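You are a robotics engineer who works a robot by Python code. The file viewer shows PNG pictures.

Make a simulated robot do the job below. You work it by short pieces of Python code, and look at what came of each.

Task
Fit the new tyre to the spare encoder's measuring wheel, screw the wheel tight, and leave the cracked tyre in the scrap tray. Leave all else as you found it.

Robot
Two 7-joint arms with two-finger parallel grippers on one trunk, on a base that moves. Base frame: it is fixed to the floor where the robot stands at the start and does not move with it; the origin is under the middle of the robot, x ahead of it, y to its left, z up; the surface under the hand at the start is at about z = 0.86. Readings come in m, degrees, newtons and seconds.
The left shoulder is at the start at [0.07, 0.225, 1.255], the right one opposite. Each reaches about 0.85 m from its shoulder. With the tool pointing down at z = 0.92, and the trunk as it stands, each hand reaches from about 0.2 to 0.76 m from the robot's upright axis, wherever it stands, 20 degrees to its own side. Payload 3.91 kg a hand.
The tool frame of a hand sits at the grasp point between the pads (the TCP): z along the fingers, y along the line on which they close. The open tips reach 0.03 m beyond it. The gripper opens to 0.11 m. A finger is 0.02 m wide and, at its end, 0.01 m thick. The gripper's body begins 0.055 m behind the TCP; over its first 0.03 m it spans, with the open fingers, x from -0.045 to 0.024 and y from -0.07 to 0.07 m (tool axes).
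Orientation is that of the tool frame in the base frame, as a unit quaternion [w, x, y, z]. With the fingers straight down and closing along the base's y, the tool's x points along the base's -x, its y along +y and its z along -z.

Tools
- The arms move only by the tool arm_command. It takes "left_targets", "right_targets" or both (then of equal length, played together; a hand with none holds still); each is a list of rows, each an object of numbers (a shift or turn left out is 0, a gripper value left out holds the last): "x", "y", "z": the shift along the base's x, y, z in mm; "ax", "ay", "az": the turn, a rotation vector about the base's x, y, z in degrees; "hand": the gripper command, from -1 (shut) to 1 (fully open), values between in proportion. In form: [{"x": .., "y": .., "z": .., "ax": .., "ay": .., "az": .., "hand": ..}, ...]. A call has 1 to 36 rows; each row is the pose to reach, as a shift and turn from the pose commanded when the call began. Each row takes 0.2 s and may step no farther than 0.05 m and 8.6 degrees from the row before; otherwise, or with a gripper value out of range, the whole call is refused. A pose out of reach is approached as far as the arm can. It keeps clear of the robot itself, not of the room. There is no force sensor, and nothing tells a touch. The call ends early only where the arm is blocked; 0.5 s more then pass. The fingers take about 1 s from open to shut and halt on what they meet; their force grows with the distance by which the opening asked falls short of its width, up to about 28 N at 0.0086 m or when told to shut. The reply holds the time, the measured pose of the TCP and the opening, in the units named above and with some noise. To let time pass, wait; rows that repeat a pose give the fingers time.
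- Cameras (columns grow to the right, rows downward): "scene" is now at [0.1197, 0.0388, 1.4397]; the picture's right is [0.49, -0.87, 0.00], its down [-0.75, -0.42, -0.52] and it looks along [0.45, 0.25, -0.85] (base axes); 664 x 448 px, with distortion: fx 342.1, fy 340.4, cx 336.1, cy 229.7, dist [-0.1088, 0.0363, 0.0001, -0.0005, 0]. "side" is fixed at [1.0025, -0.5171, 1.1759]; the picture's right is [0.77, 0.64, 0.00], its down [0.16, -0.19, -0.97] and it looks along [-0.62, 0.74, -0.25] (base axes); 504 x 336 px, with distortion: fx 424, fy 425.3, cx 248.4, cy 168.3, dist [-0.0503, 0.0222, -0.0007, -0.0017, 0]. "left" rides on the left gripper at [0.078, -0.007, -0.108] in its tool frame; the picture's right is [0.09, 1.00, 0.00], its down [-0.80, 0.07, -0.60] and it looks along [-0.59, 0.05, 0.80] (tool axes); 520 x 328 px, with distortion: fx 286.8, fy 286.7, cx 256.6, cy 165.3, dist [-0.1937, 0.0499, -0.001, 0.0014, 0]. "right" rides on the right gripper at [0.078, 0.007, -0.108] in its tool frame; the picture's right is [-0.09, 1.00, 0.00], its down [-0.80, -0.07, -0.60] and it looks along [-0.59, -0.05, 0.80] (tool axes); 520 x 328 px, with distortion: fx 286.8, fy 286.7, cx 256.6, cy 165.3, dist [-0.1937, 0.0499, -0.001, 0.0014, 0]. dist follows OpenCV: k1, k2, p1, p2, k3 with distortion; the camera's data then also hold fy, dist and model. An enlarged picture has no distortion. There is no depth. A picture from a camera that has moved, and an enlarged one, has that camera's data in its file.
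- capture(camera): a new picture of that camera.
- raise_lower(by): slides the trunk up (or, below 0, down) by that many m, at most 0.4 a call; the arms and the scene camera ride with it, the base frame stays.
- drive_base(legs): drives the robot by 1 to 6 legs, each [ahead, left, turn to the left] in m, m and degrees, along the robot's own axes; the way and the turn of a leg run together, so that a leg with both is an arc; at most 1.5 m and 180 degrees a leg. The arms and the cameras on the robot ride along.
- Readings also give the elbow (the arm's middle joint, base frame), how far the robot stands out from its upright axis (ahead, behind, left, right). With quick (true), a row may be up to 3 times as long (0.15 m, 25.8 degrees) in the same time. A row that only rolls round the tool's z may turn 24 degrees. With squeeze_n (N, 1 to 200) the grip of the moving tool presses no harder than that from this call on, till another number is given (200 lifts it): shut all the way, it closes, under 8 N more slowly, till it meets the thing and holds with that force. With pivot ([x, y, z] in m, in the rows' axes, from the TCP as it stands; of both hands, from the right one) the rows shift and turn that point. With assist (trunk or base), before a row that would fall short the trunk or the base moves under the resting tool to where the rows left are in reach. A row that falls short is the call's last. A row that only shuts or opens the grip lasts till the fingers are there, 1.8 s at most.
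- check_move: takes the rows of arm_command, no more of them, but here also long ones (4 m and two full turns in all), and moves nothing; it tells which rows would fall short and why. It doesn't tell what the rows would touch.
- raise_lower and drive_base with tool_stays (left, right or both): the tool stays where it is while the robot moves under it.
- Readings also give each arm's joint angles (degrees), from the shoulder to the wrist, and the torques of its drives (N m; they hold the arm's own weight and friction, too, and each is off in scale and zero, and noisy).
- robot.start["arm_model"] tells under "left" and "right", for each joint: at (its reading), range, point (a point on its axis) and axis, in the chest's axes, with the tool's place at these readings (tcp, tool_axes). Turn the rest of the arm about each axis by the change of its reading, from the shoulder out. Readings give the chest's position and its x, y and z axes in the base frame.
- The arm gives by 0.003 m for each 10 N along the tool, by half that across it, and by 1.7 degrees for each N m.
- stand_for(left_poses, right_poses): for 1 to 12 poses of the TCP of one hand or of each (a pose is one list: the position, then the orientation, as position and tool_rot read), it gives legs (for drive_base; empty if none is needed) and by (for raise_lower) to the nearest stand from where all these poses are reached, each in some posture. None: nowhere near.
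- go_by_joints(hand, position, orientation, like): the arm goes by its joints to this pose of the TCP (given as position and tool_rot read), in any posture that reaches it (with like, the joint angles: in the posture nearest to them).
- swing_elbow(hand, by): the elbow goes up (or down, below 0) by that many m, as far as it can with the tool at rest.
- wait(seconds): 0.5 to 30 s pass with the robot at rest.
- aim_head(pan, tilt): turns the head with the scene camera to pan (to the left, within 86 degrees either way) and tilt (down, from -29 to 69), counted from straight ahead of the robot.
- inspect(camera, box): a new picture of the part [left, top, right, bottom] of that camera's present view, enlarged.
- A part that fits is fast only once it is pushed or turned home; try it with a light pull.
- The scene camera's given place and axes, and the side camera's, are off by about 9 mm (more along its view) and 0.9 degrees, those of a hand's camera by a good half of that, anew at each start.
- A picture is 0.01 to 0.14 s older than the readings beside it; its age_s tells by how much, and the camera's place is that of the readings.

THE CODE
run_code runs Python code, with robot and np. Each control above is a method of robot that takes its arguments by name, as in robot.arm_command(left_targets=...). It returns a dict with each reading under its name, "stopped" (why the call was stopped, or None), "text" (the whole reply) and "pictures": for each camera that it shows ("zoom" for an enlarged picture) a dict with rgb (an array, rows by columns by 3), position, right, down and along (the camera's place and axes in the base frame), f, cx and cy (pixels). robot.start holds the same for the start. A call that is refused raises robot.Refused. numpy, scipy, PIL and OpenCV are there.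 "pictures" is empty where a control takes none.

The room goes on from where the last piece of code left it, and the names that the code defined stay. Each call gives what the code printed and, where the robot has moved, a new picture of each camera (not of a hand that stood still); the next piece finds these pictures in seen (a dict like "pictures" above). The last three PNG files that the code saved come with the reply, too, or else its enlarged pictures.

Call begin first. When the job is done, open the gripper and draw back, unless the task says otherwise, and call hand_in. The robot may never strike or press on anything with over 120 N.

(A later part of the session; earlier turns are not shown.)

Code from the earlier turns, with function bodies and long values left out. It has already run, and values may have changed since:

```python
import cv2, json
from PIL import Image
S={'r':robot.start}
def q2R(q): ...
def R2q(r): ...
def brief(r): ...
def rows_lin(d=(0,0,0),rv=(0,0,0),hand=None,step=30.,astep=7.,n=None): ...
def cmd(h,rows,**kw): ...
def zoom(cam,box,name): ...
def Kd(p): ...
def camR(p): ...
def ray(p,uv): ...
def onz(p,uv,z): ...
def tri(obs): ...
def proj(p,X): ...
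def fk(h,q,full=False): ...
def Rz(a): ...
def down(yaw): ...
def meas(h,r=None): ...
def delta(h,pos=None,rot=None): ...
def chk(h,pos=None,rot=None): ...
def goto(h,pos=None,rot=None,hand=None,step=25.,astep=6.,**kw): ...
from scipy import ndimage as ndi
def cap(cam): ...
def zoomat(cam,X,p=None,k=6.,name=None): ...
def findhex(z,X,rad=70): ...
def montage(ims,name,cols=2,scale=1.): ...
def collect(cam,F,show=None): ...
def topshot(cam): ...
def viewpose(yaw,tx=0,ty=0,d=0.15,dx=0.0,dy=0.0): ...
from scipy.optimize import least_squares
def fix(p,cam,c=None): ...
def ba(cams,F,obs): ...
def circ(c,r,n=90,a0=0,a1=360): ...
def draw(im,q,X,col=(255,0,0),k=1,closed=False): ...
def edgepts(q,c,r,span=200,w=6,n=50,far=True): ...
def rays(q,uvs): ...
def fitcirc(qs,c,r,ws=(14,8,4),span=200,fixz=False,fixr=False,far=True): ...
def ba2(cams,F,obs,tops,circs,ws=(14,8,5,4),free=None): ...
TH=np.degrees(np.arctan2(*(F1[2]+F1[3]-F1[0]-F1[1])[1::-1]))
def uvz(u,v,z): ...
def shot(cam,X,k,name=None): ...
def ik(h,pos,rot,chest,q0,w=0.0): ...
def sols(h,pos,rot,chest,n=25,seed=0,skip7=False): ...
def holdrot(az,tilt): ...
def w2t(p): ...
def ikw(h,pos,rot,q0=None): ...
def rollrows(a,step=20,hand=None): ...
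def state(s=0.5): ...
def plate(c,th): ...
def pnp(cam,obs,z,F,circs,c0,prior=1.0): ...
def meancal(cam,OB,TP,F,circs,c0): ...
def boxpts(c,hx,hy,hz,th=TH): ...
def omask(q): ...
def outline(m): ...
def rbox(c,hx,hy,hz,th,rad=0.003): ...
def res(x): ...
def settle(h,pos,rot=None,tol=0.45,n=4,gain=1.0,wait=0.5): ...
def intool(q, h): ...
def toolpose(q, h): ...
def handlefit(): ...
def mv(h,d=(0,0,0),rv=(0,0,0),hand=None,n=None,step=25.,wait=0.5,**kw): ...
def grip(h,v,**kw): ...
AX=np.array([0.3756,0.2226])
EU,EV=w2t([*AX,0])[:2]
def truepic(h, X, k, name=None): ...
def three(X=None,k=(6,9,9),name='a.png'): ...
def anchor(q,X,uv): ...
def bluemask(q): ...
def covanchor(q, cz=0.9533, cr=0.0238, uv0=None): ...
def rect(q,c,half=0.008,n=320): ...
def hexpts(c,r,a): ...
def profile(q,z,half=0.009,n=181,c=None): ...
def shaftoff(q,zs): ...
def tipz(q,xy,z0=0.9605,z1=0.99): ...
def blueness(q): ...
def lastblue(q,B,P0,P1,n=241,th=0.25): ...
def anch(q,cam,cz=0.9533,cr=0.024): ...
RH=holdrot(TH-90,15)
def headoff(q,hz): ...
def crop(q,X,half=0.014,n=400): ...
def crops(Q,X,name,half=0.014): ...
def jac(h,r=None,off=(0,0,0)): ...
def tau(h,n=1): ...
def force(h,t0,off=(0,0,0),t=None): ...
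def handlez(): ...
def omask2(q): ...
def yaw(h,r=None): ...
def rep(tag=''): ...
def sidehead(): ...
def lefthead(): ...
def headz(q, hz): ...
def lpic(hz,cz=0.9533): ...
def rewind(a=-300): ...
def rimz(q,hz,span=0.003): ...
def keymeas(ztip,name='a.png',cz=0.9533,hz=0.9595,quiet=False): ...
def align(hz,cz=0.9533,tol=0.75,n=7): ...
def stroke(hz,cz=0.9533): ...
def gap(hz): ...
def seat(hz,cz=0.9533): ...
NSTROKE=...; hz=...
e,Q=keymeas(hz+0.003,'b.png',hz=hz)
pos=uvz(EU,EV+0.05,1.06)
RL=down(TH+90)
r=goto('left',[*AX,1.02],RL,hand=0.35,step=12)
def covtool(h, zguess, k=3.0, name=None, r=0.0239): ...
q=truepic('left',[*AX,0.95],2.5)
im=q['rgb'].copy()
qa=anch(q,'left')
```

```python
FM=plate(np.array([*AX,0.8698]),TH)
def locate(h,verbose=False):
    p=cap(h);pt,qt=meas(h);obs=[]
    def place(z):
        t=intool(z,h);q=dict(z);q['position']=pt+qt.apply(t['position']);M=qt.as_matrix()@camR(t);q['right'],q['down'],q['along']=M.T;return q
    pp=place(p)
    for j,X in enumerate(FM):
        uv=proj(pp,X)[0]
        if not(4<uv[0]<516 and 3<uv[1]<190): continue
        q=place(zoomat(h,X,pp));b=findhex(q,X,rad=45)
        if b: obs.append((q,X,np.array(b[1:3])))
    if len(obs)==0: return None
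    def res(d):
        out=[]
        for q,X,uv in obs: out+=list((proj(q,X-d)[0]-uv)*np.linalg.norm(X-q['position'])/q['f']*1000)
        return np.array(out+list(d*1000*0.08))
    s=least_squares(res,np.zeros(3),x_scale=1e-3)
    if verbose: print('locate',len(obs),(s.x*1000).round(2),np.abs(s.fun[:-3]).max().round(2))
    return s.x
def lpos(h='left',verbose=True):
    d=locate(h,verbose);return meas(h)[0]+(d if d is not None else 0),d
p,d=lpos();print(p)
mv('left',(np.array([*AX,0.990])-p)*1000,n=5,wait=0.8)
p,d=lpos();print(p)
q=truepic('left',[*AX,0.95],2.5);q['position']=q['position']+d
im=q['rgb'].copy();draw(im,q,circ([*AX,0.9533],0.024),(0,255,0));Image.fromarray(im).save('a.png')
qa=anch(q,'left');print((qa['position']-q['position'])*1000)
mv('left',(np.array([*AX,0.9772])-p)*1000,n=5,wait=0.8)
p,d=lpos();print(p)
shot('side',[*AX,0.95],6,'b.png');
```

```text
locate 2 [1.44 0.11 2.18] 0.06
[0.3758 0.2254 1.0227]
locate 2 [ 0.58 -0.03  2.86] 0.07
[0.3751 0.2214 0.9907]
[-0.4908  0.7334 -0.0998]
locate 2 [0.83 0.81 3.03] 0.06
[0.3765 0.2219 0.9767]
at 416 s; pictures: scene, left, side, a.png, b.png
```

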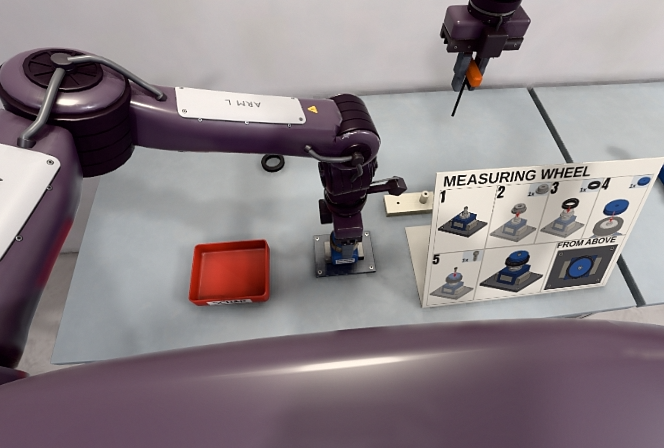

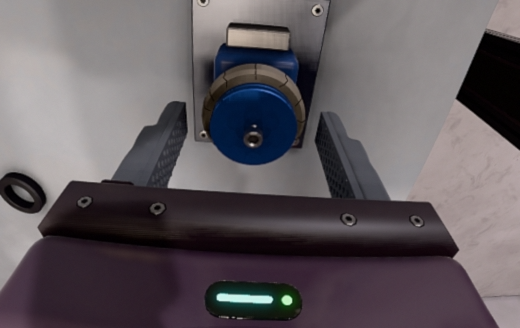

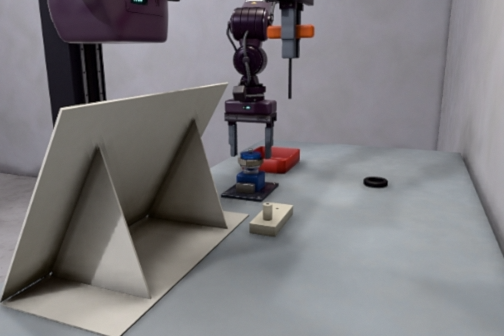

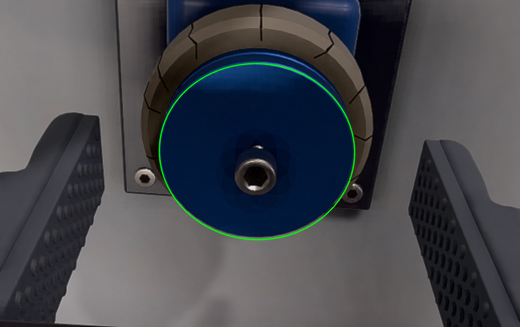

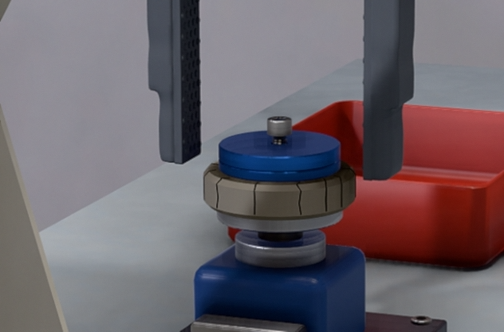

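```python
mv('left',(-0.6,0.4,0.3),n=1)
print(grip('left',0.0),grip('left',-1))
p,d=lpos();print(p);COVGRIP=p.copy()
T0L=np.array(S['r']['left_joint torques']);ims=[shot('side',[*AX,0.95],8)['rgb']]
for dz in (2.5,3,4):
    mv('left',(0,0,dz),n=3,wait=0.7);print(S['r']['left_position'],S['r']['left_gripper_width'],force('left',T0L).round(1))
    ims.append(shot('side',[*AX,0.95],8)['rgb'])
montage(ims,'a.png')
```

```text
0.0548 0.047
locate 1 [-0.54  0.77  0.14] 0.0
[0.3757 0.2225 0.9744]
[0.376, 0.2231, 0.9761] 0.047 [ 1.2 -0.5 -0.3]
[0.3752, 0.2227, 0.9803] 0.047 [ 0.9 -0.2 -0. ]
[0.3758, 0.2231, 0.9826] 0.047 [ 1.1 -0.2  0. ]
at 424 s; pictures: scene, left, side, a.png
```

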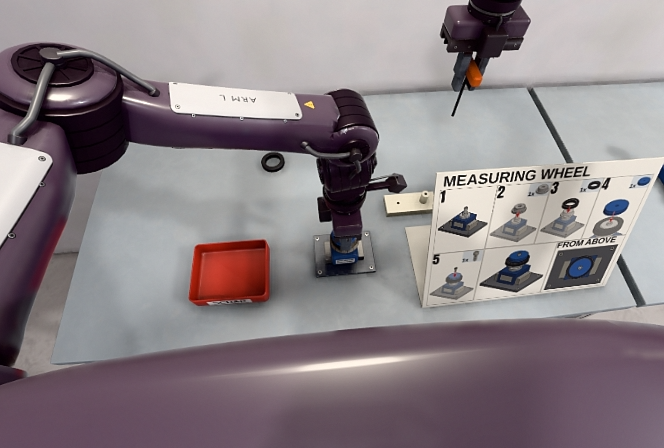

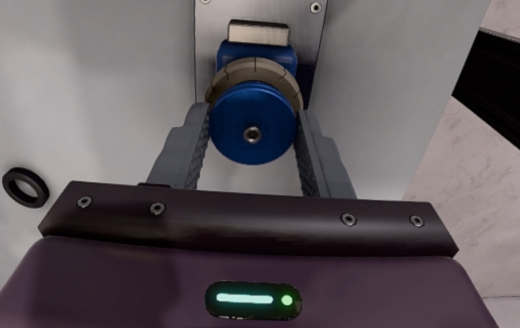

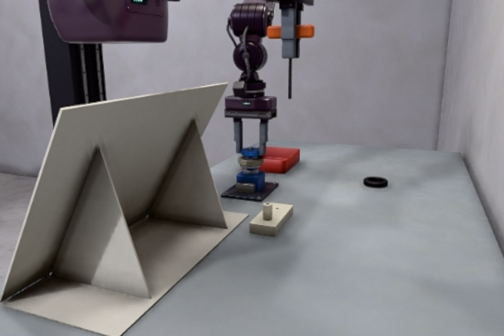

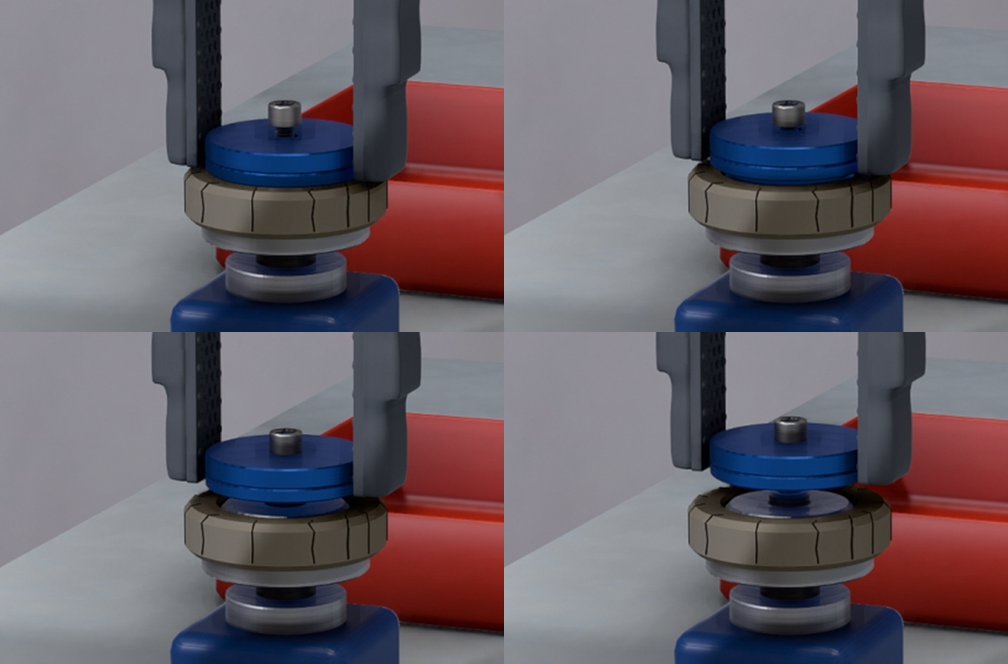

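```python
mv('left',(0,0,15),n=5,wait=0.7)
a=shot('side',[*AX,0.955],9)
Image.fromarray(cv2.resize(a['rgb'],None,fx=2,fy=2,interpolation=cv2.INTER_CUBIC)).save('a.png')
SCOV=a
mv('left',(0,0,45),n=6,wait=0.7)
p,d=lpos();print(p)
q=truepic('left',[*AX,0.945],3.5);q['position']=q['position']+d;HUBPIC=q
Image.fromarray(cv2.resize(q['rgb'],None,fx=2,fy=2,interpolation=cv2.INTER_CUBIC)).save('b.png')
a=shot('side',[*AX,1.01],9)
Image.fromarray(cv2.resize(a['rgb'],None,fx=2,fy=2,interpolation=cv2.INTER_CUBIC)).save('c.png')
```

```text
locate 1 [0.77 4.28 1.97] 0.02
[0.3742 0.2261 1.0446]
at 429 s; pictures: scene, left, side, a.png, b.png, c.png
```

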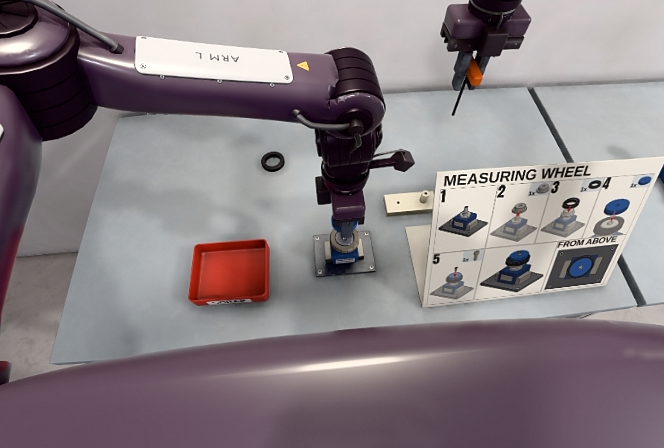

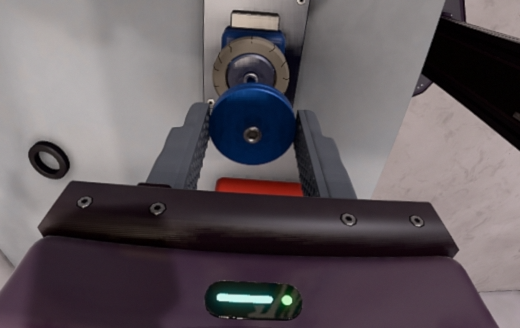

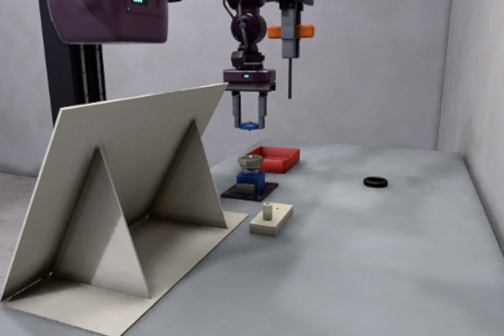

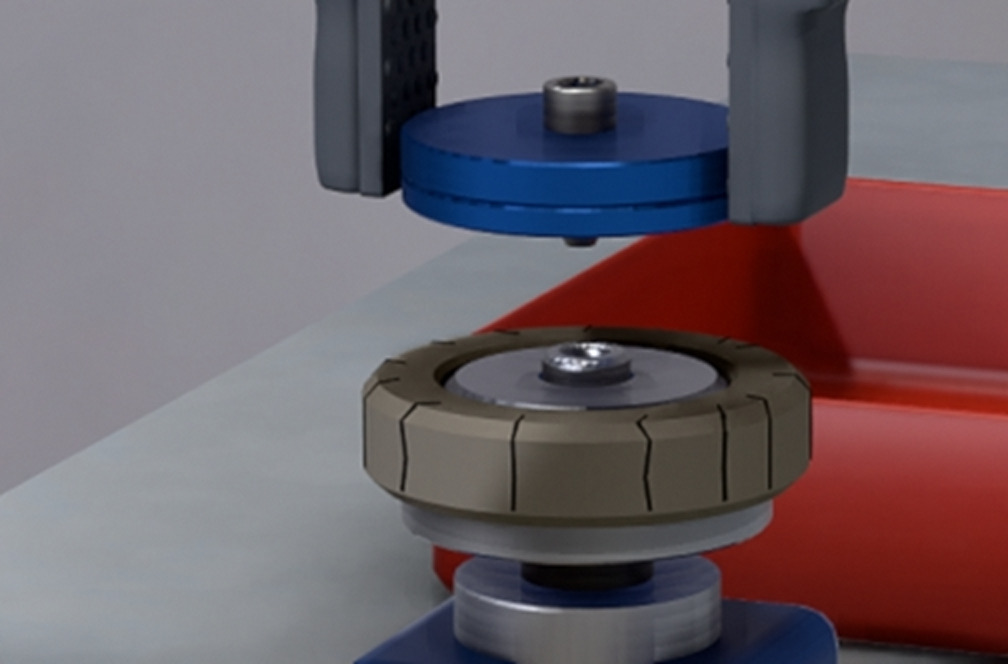

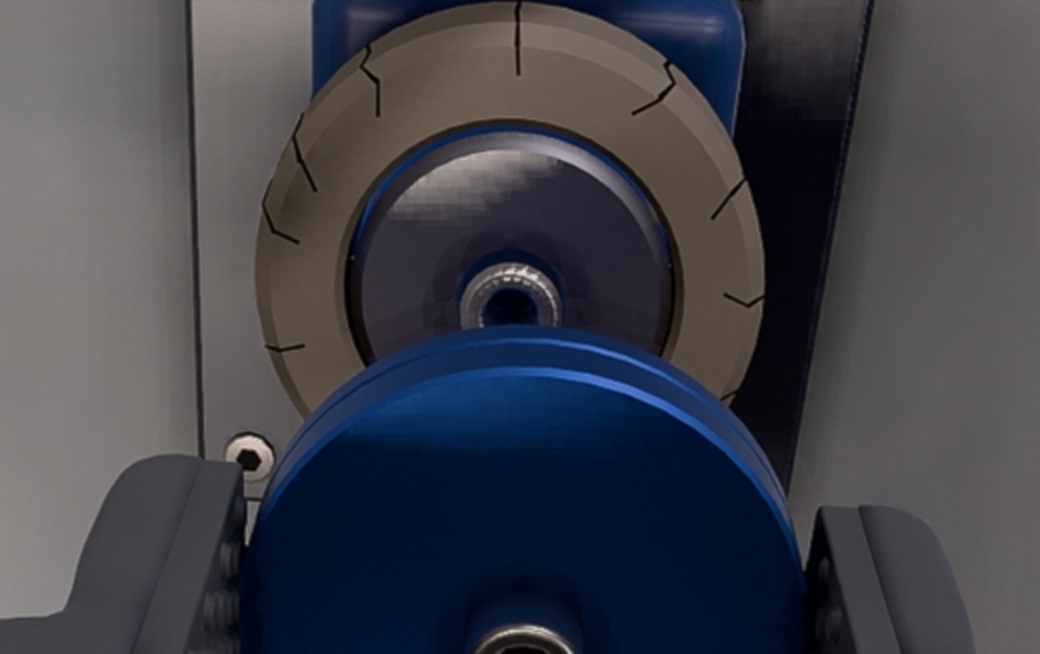

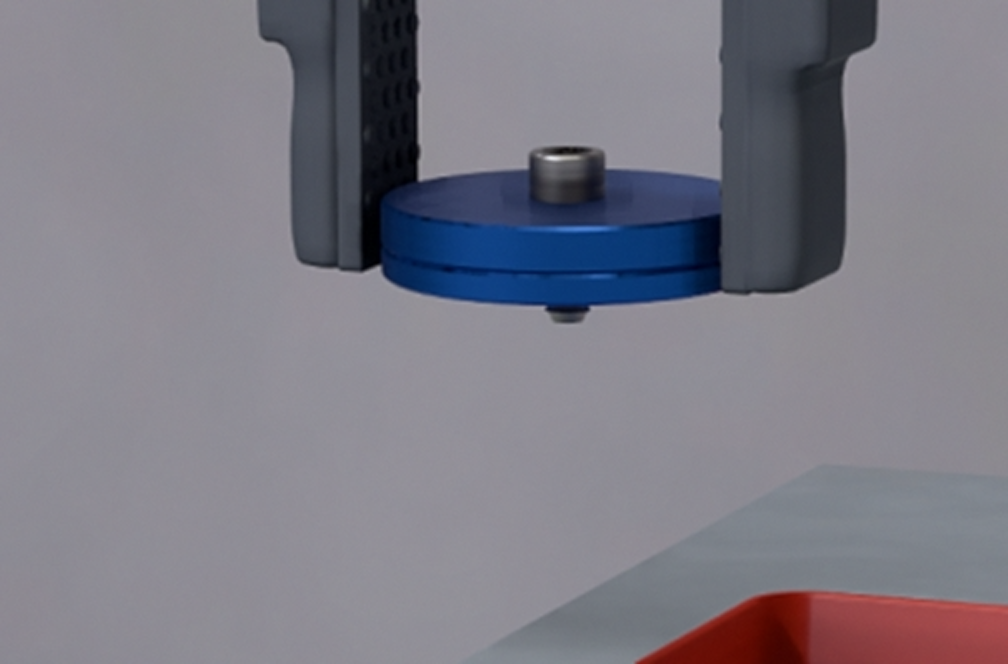

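```python
COVSPOT=uvz(0.57,0.16,0)
print(chk('left',COVSPOT+[0,0,0.90],RL))
goto('left',COVSPOT+[0,0,1.03],RL,step=20)
goto('left',COVSPOT+[0,0,0.905],RL,step=15);state(1.0);brief(S['r'])
T0L=tau('left',1)
ims=[shot('side',COVSPOT+[0,0,0.875],7)['rgb']]
for i in range(8):
    z=S['r']['left_position'][2]
    dz=-4 if z>0.8985 else -1.5
    mv('left',(0,0,dz),n=3,wait=0.6);F=force('left',T0L);print(S['r']['left_position'],F.round(1))
    if i in(1,3): ims.append(shot('side',COVSPOT+[0,0,0.875],7)['rgb'])
    if F[2]>3.5 or S['r']['left_position'][2]<0.887: break
ims.append(shot('side',COVSPOT+[0,0,0.875],7)['rgb']);montage(ims,'a.png')
```

```text
every row is in reach
t 435.1 stopped None
left [0.483, 0.346, 0.9053] [-0.002, 0.818, -0.576, 0.003] 0.047 [78.2, -5.1, -126.9, 41.3, -55.7, 16.8, -124.2]
right [0.5943, 0.0668, 1.1991] [0.001, 0.985, 0.17, 0.001] 0.0154 [123.8, 29.4, -135.2, 77.5, -70.0, 33.6, -47.5]
[0.4837, 0.3451, 0.9003] [0.3 0.7 0.5]
[0.4827, 0.3448, 0.8971] [ 0.4 -0.  -0.7]
[0.4832, 0.3438, 0.8955] [0.3 0.3 0.1]
[0.4836, 0.3448, 0.8944] [ 0.3 -0.   0. ]
[0.4832, 0.3446, 0.8929] [0.3 0.6 0.1]
[0.4839, 0.345, 0.89] [0.2 0.2 0.2]
[0.4835, 0.3452, 0.8898] [ 0.3 -0.3  1.6]
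[0.4836, 0.3452, 0.8898] [-0.5  0.3  6.2]
at 448 s; pictures: scene, left, side, a.png
```

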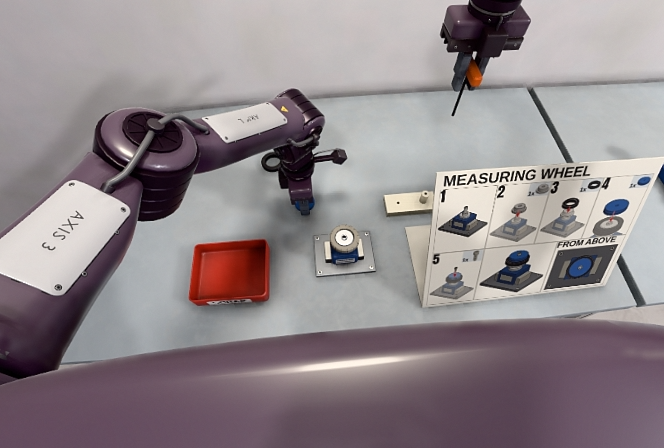

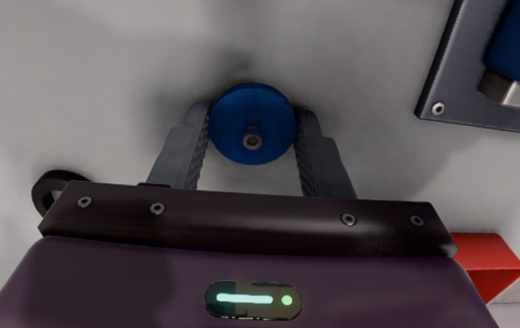

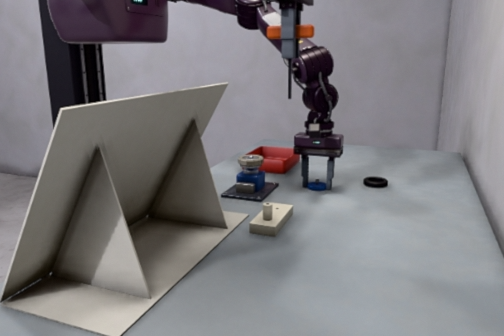

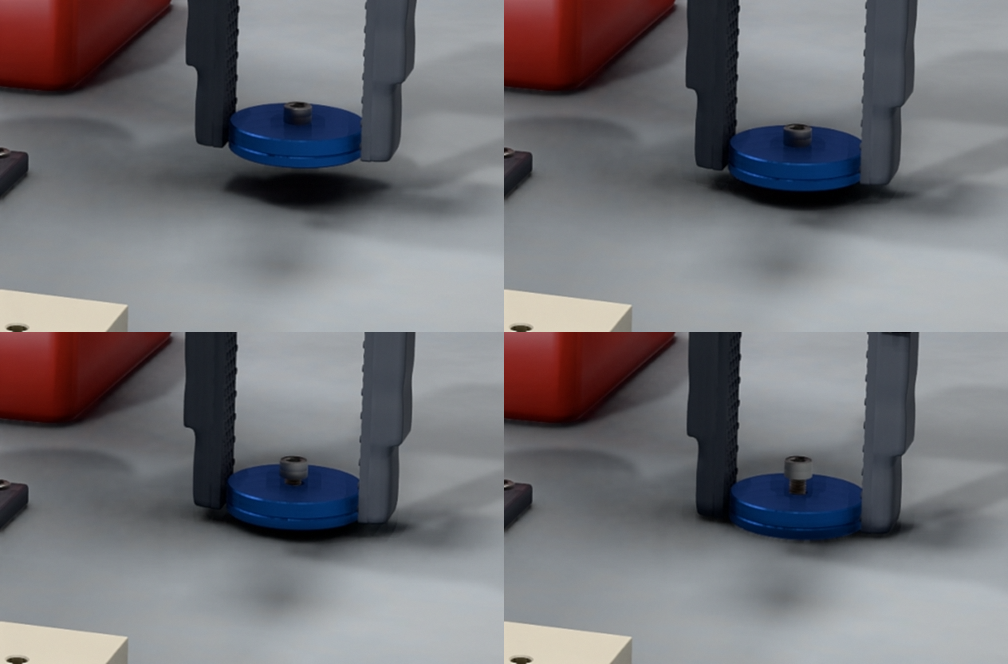

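```python
mv('left',(0,0,1.3),n=1)
COVPOSE=meas('left')[0];print(COVPOSE)
print(grip('left',0.0),grip('left',0.45))
mv('left',(0,0,30),n=4,wait=0.5)
COVPIC=truepic('left',COVSPOT+[0,0,0.87],3,'b.png')
mv('left',(0,0,100),step=25,wait=0)
goto('left',[*AX,1.02],RL,hand=0.55,step=20);state(1.0)
p,d=lpos();print(p)
q=truepic('left',[*AX,0.945],3.5);q['position']=q['position']+d;HUBPIC=q
im=cv2.resize(q['rgb'],None,fx=2,fy=2,interpolation=cv2.INTER_CUBIC)
draw(im,q,circ([*AX,0.9445],0.0195),(0,255,0),k=2);draw(im,q,circ([*AX,0.946],0.0055),(255,0,0),k=2);draw(im,q,circ([*AX,0.9415],0.030),(255,255,0),k=2)
Image.fromarray(im).save('a.png')
SHUB0=shot('side',[*AX,0.935],9)
```

```text
[0.4836 0.3453 0.8898]
0.055 0.08
locate 1 [1.42 2.17 1.06] 0.01
[0.3732 0.2257 1.0213]
at 459 s; pictures: scene, left, side, b.png, a.png
```

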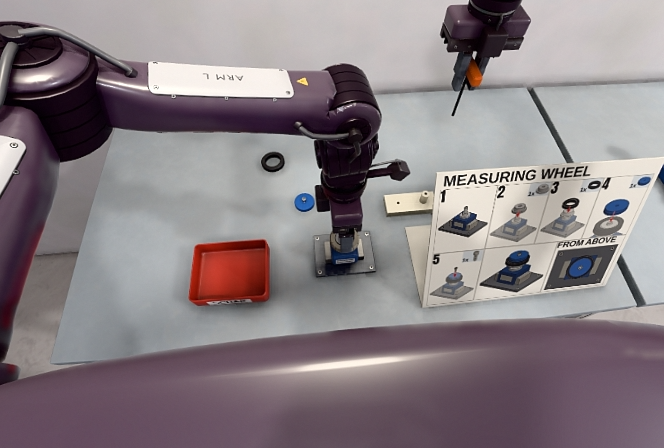

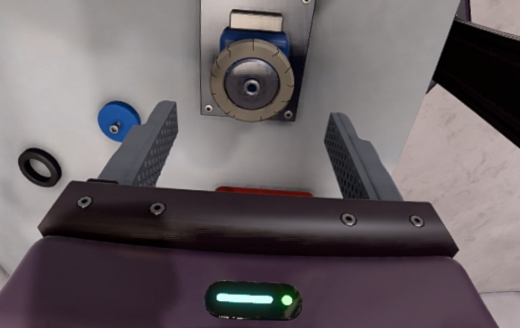

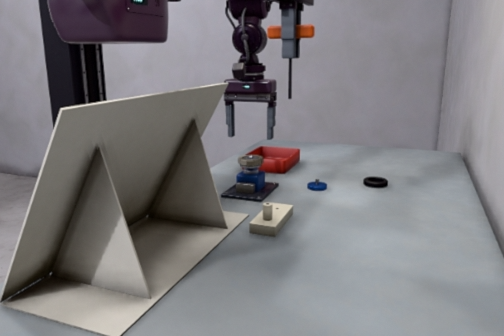

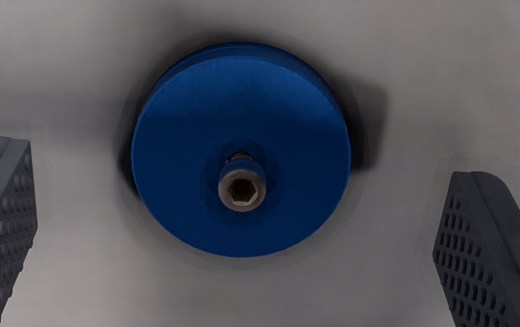

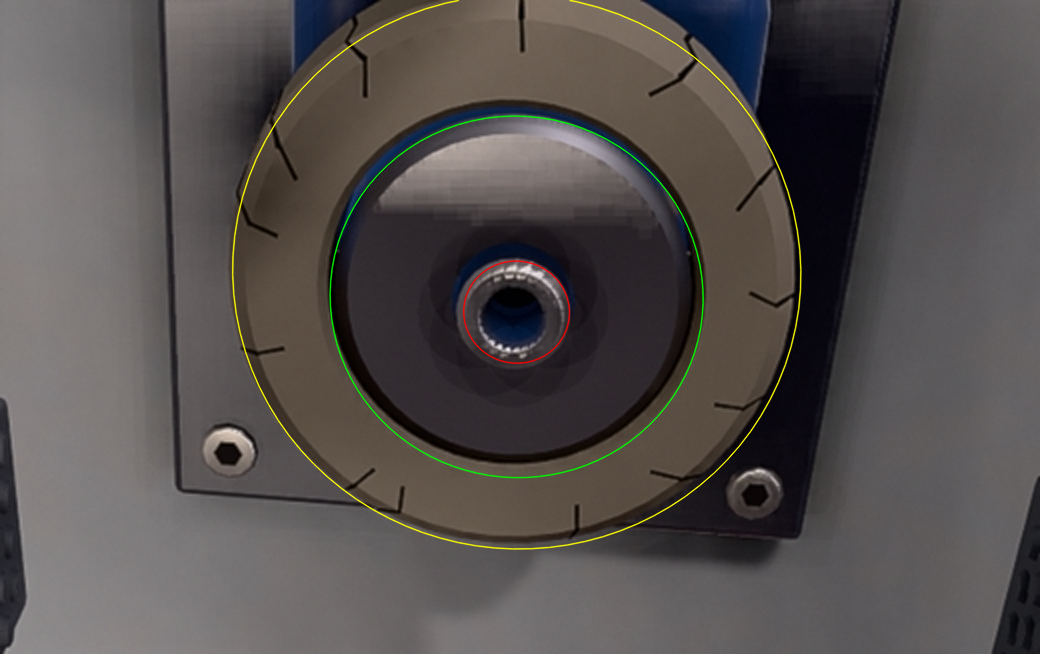

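```python
def findhex(z,X,rad=70):
    g=cv2.cvtColor(z['rgb'],cv2.COLOR_RGB2GRAY).astype(float)
    uv=proj(z,X)[0]
    dist=np.linalg.norm(np.array(X)-z['position']); s=z['f']/dist*1e-3
    best=None
    for th in (20,28,35,50,70,90):
        lab,n=ndi.label(g<th)
        for i,sl in enumerate(ndi.find_objects(lab)):
            m=lab[sl]==i+1; a=m.sum()/s/s
            if a<4 or a>20: continue
            cy,cx=ndi.center_of_mass(m);cy+=sl[0].start;cx+=sl[1].start
            if np.hypot(cx-uv[0],cy-uv[1])>rad: continue
            M=lab==i+1
            ring=ndi.binary_dilation(M,iterations=max(3,int(0.8*s)))&~ndi.binary_dilation(M,iterations=2)
            lo=np.percentile(g[ring],15); ins=np.median(g[M])
            if lo<ins+28: continue
            D=ndi.binary_dilation(M,iterations=3)
            t=(ins+lo)/2
            w=np.clip((t-g)/(0.5*(lo-ins))+0.5,0,1)*D
            cy,cx=ndi.center_of_mass(w)
            sc=lo-ins
            if best is None or sc>best[0]: best=(sc,cx,cy,w.sum()/s/s)
    return best
p,d=lpos();print(p)
mv('left',(np.array([*AX,0.985])-p)*1000,n=5,wait=0.8)
p,d=lpos();print(p)
tz=0.9587-S['r']['left_position'][2]
mv('left',np.r_[(AX-p[:2])*1000*0.7,tz*1000],n=6,wait=0.8)
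p,d=lpos();print(p,S['r']['left_position'])
print(grip('left',0.25),grip('left',-1))
TYGRIP=meas('left')[0]
T0L=np.array(S['r']['left_joint torques']);ims=[shot('side',[*AX,0.94],8)['rgb']]
for dz in (2,3,4):
    mv('left',(0,0,dz),n=3,wait=0.7);print(S['r']['left_position'],S['r']['left_gripper_width'],force('left',T0L).round(1))
    ims.append(shot('side',[*AX,0.94],8)['rgb'])
montage(ims,'a.png')
```

```text
locate 2 [1.43 1.72 1.93] 0.03
[0.3732 0.2252 1.0221]
locate 3 [-0.35  0.38  3.24] 0.19
[0.3753 0.2212 0.9854]
locate 1 [-0.18  0.91  0.06] 0.0
[0.3752 0.2228 0.9602] [0.3754, 0.2219, 0.9601]
0.0689 0.0588
[0.3771, 0.2209, 0.9617] 0.0588 [ 0.8  1.4 -3.3]
[0.3768, 0.2207, 0.9663] 0.0588 [ 0.8  0.8 -3.1]
[0.3754, 0.2207, 0.9696] 0.0588 [ 1.3  0.3 -2.9]
at 472 s; pictures: scene, left, side, a.png
```

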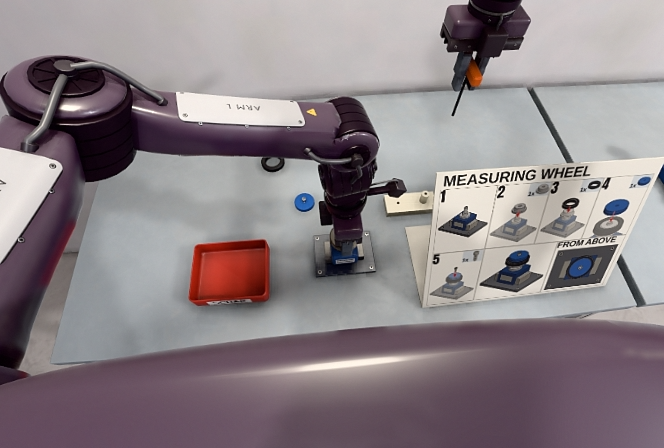

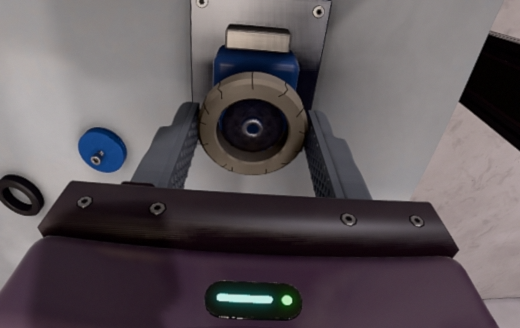

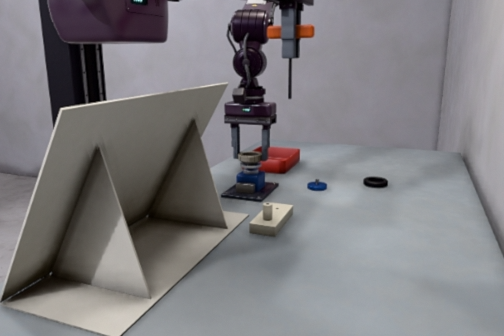

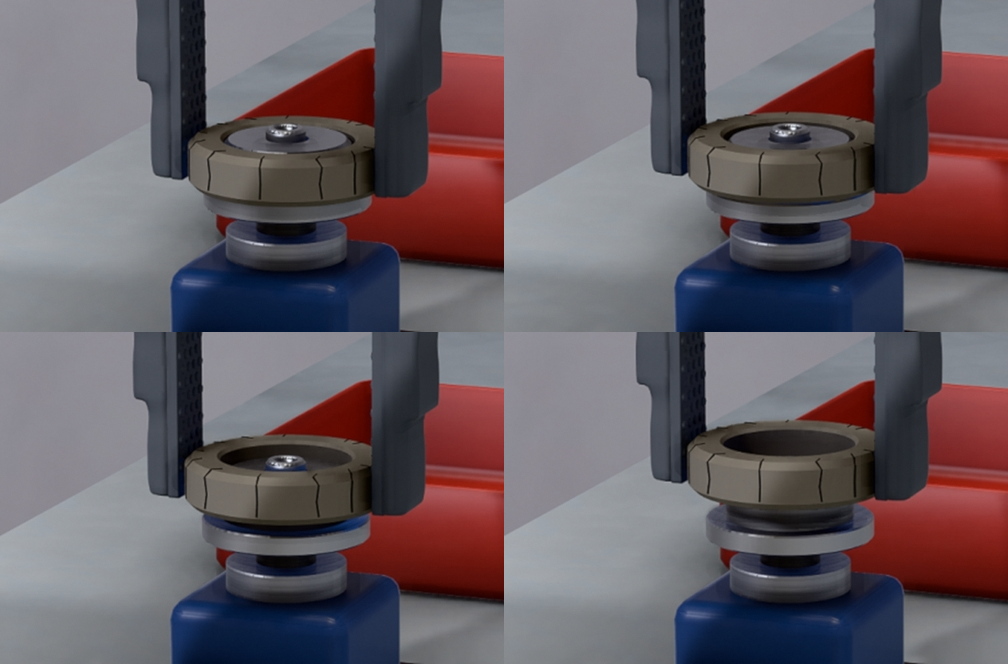

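```python
ims=[]
for dz in (4,5,15):
    mv('left',(0,0,dz),n=4,wait=0.7);print(S['r']['left_position'],S['r']['left_gripper_width'],force('left',T0L).round(1))
    ims.append(shot('side',[*AX,0.94],8)['rgb'])
p,d=lpos();print(p)
OLDT=truepic('left',meas('left')[0]-[0,0,0.018],2.5)
montage(ims+[OLDT['rgb']],'a.png')
```

```text
[0.3755, 0.2219, 0.9729] 0.0588 [-0.8  2.4 -3.6]
[0.377, 0.2214, 0.9784] 0.0588 [ 1.   0.8 -2.6]
[0.3762, 0.2221, 0.9928] 0.0588 [ 0.7  0.5 -2.3]
locate 1 [-0.07 -0.9  -0.01] 0.0
[0.3761 0.2212 0.9928]
at 477 s; pictures: scene, left, side, a.png
```

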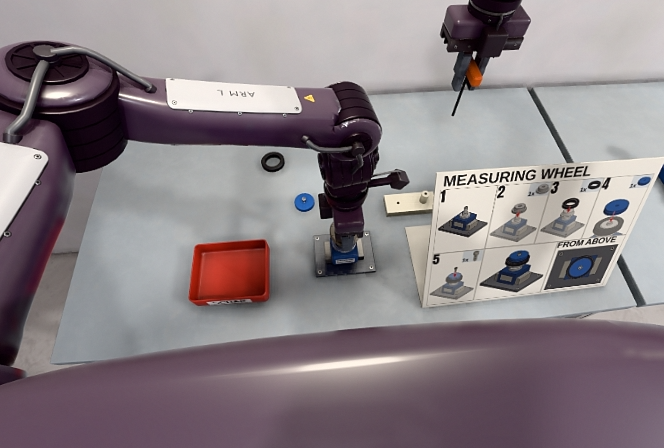

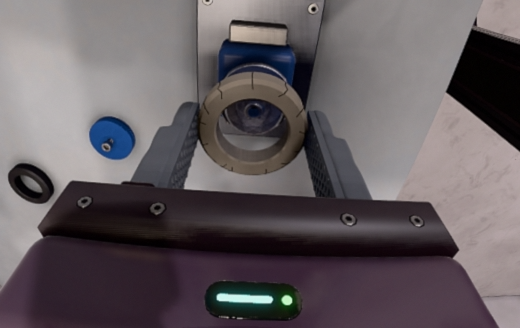

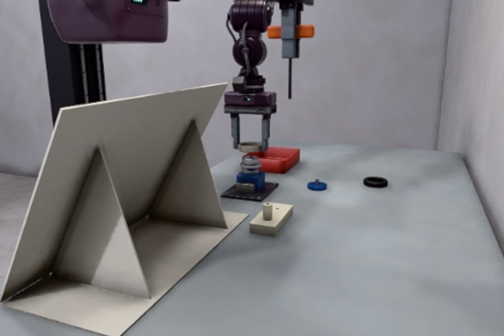

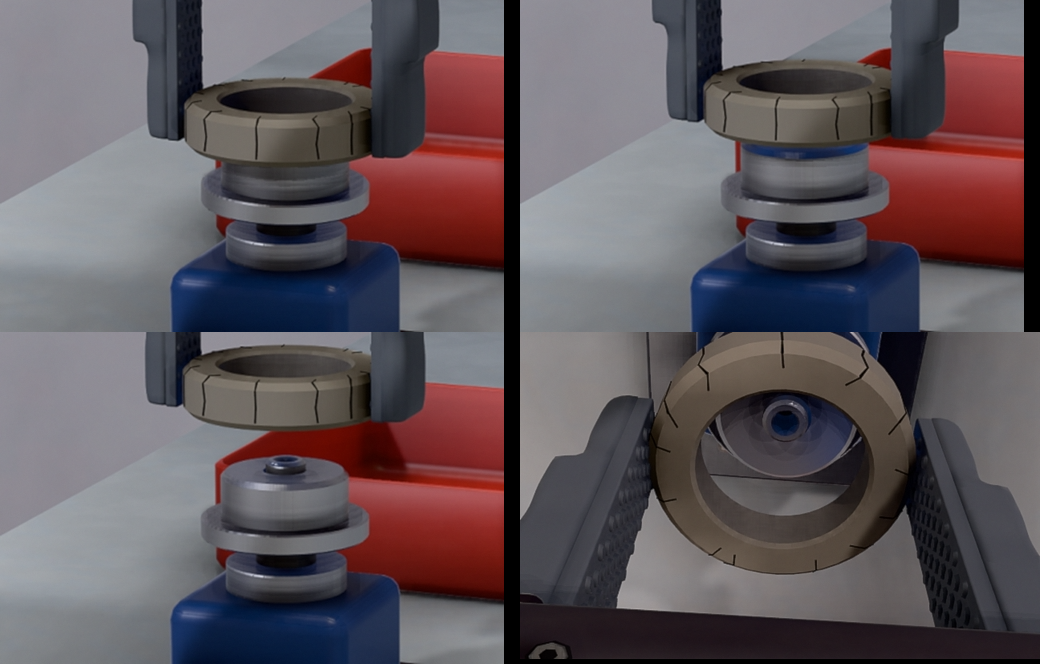

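```python
mv('left',(0,0,90),step=20,wait=0)
r=robot.raise_lower(by=-0.06);S['r']=r;brief(r);print(r['chest position'])
OLDSPOT=uvz(0.575,0.33,0)
print(chk('left',OLDSPOT+[0,0,0.90],RL))
goto('left',OLDSPOT+[0,0,1.02],RL,step=20);state(0.8)
NT=truepic('left',uvz(0.713,0.237,0.87),4,'b.png')
goto('left',OLDSPOT+[0,0,0.90],RL,step=15);state(1.0);brief(S['r'])
def touchdown(h,zmin,coarse_to,thr=3.5,n=14,fine=1.5):
    t0=tau(h,1)
    for i in range(n):
        z=S['r'][h+'_position'][2]
        dz=-min(5,max(fine,(z-coarse_to)*1000))
        mv(h,(0,0,dz),n=3,wait=0.6);F=force(h,t0);print('  ',S['r'][h+'_position'],F.round(1))
        if F[2]>thr: return True
        if S['r'][h+'_position'][2]<zmin: return False
    return False
print(touchdown('left',0.886,0.893))
shot('side',OLDSPOT+[0,0,0.875],7,'a.png');
```

```text
t 480.0 stopped None
left [0.377, 0.2212, 1.0261] [-0.001, 0.818, -0.575, 0.001] 0.0588 [101.6, 3.3, -109.5, 92.0, -70.6, 10.6, -91.2]
right [0.595, 0.0674, 1.1413] [0.001, 0.985, 0.17, 0.002] 0.0154 [124.3, 29.0, -135.6, 77.3, -69.9, 34.2, -47.5]
[-0.0368, 0.1222, 1.3252]
every row is in reach
t 488.0 stopped None
left [0.4284, 0.5068, 0.8974] [0.0, 0.818, -0.575, 0.0] 0.0588 [88.1, 23.3, -123.9, 64.8, -56.9, 12.2, -134.1]
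right [0.5937, 0.0675, 1.1394] [0.002, 0.985, 0.17, 0.001] 0.0154 [123.7, 29.3, -135.6, 77.6, -69.4, 33.6, -47.2]
   [0.4299, 0.506, 0.8934] [ 0. -0.  0.]
   [0.43, 0.5062, 0.8911] [-0.2 -0.4  0.3]
   [0.4294, 0.5068, 0.8902] [0.8 0.3 2.4]
   [0.4294, 0.5068, 0.8902] [-0.9 -1.5  5.2]
True
at 494 s; pictures: scene, right, left, side, b.png, a.png
```

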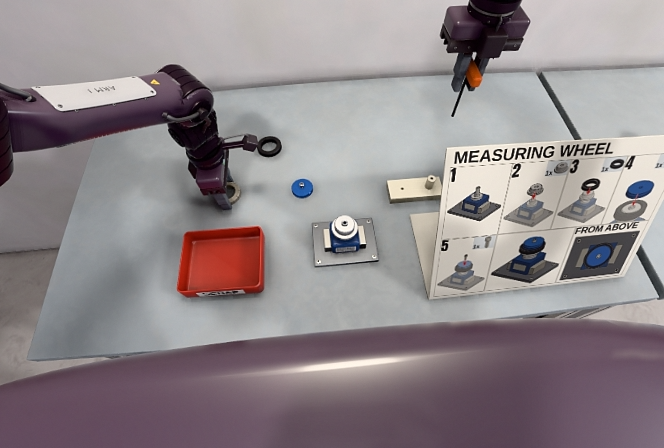

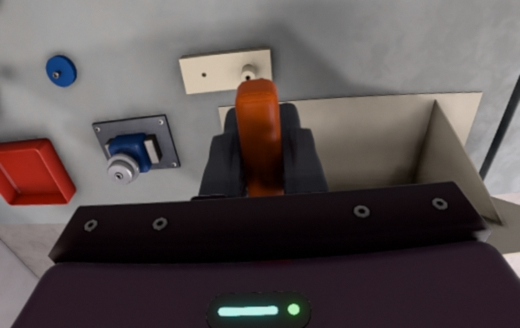

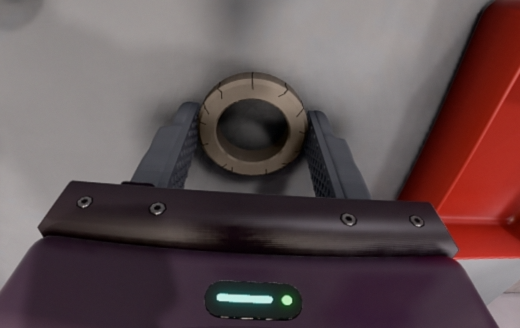

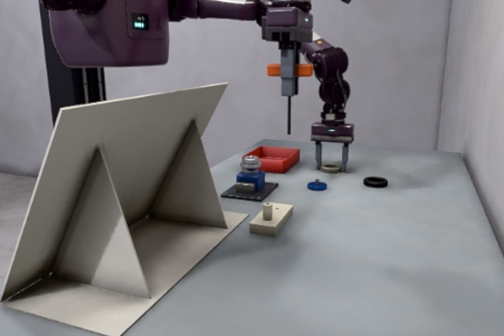

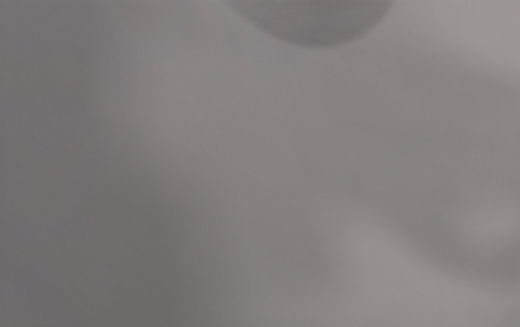

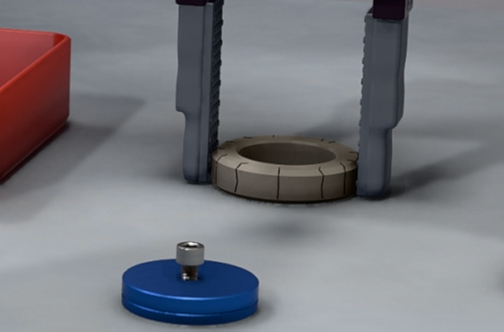

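```python
mv('left',(0,0,1.3),n=1);OLDPOSE=meas('left')[0];print(OLDPOSE)
print(grip('left',0.25),grip('left',0.65))
mv('left',(0,0,70),step=15,wait=0)
NEW=np.array([0.585,0.463,0])
print(chk('left',NEW+[0,0,0.96],RL),chk('left',NEW+[0,0,0.888],RL))
```

```text
[0.4293 0.5069 0.8902]
0.0688 0.0907
left hand would fall short: row 5, 6 (row 5: joint 3 at its end (1 is at the shoulder); short by 0.019 m and 0.0 degrees; the last pose is in reach with the trunk moved by -0.05 m; with assist the robot looks for a place from which the rows are in reach) left hand would fall short: row 4, 5, 6 (row 4: joint 3 at its end (1 is at the shoulder); short by 0.007 m and 0.0 degrees; the last pose is in reach with the trunk moved by -0.1 m; with assist the robot looks for a place from which the rows are in reach)
at 499 s; pictures: scene, left, side
```

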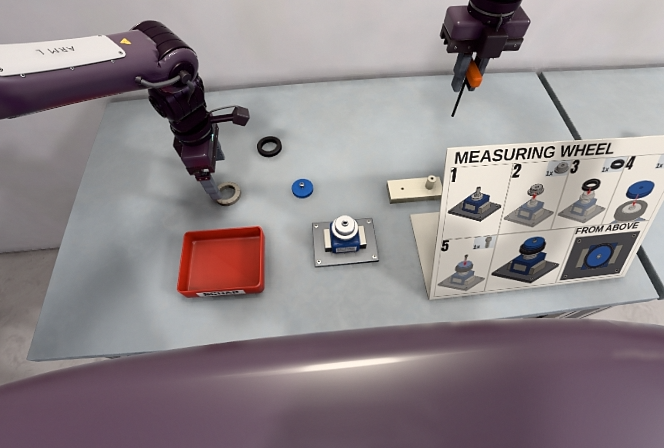

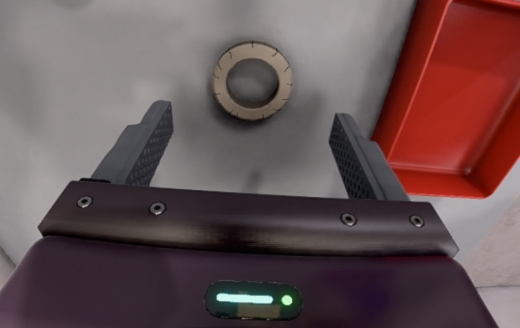

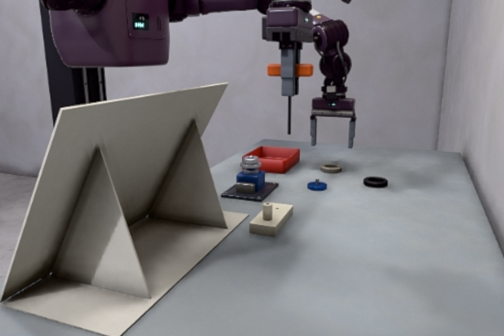

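```python
print(robot.check_move(right_targets=[dict(z=35)])['text'])
mv('right',(0,0,35),wait=0)
mv('left',(0,0,110),wait=0)
r=robot.raise_lower(by=-0.10);S['r']=r;brief(r);print(r['chest position'],r['right_elbow'])
print(chk('left',NEW+[0,0,0.96],RL),chk('left',NEW+[0,0,0.888],RL))
```

```text
every row is in reach
t 503.6 stopped None
left [0.4267, 0.5051, 0.9681] [0.0, 0.819, -0.573, -0.001] 0.0908 [107.6, 29.3, -119.0, 77.6, -73.3, 19.1, -132.4]
right [0.5944, 0.0666, 1.0782] [0.002, 0.985, 0.17, 0.002] 0.0154 [127.4, 28.0, -136.1, 75.8, -72.9, 37.3, -49.8]
[-0.0376, 0.1237, 1.2308] [0.3536, -0.1128, 1.3821]
left hand would fall short: row 5, 6 (row 5: joint 3 at its end (1 is at the shoulder); short by 0.011 m and 0.0 degrees; another posture of the arm reaches the last pose; with assist the robot looks for a place from which the rows are in reach) left hand would fall short: row 5, 6 (row 5: joint 3 at its end (1 is at the shoulder); short by 0.015 m and 0.0 degrees; the last pose is in reach with the trunk moved by -0.05 m; with assist the robot looks for a place from which the rows are in reach)
at 504 s; pictures: scene, right, left, side
```

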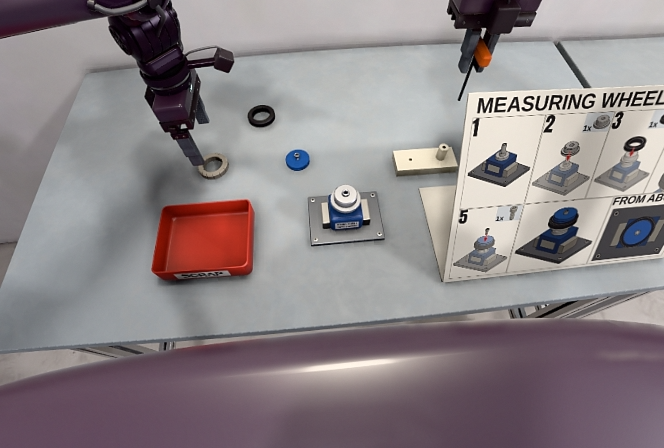

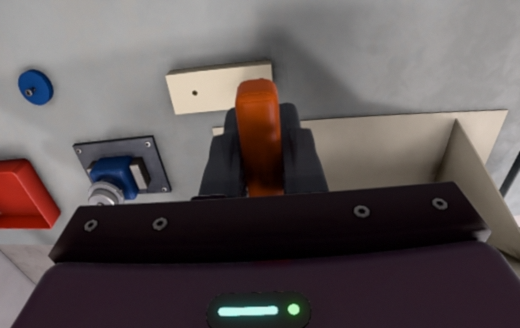

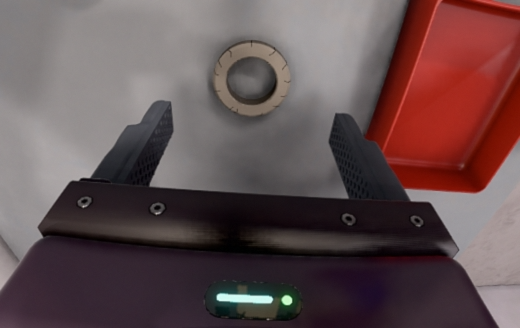

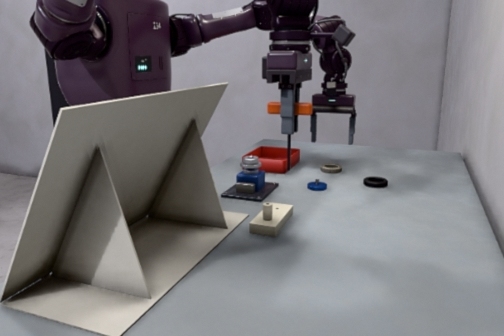

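```python
RP=holdrot(TH-20,75)
def tcp_for(P,Rr,zt): return np.array(P)-Rr.apply([0,0,zt])
pos=tcp_for(NEW+[0,0,0.868],RP,0.025)
print(pos,chk('left',pos+[0,0,0.07],RP),chk('left',pos,RP))
r=goto('left',pos+[0,0,0.07],RP,hand=0.65);state(1.0);brief(S['r'])
NT=truepic('left',NEW+[0,0,0.875],3.0)
Image.fromarray(cv2.resize(NT['rgb'],None,fx=2,fy=2,interpolation=cv2.INTER_CUBIC)).save('a.png')
shot('side',NEW+[0,0,0.87],9,'b.png');
```

```text
[0.5785 0.463  0.8921] every row is in reach every row is in reach
t 508.2 stopped None
left [0.5801, 0.463, 0.9623] [0.001, 0.991, -0.001, 0.13] 0.0908 [94.2, 9.0, -105.7, 40.7, -68.0, 10.4, -74.4]
right [0.5949, 0.0673, 1.0767] [0.001, 0.985, 0.17, 0.001] 0.0154 [127.4, 28.0, -136.1, 75.8, -72.8, 37.2, -49.7]
at 508 s; pictures: scene, left, side, a.png, b.png
```

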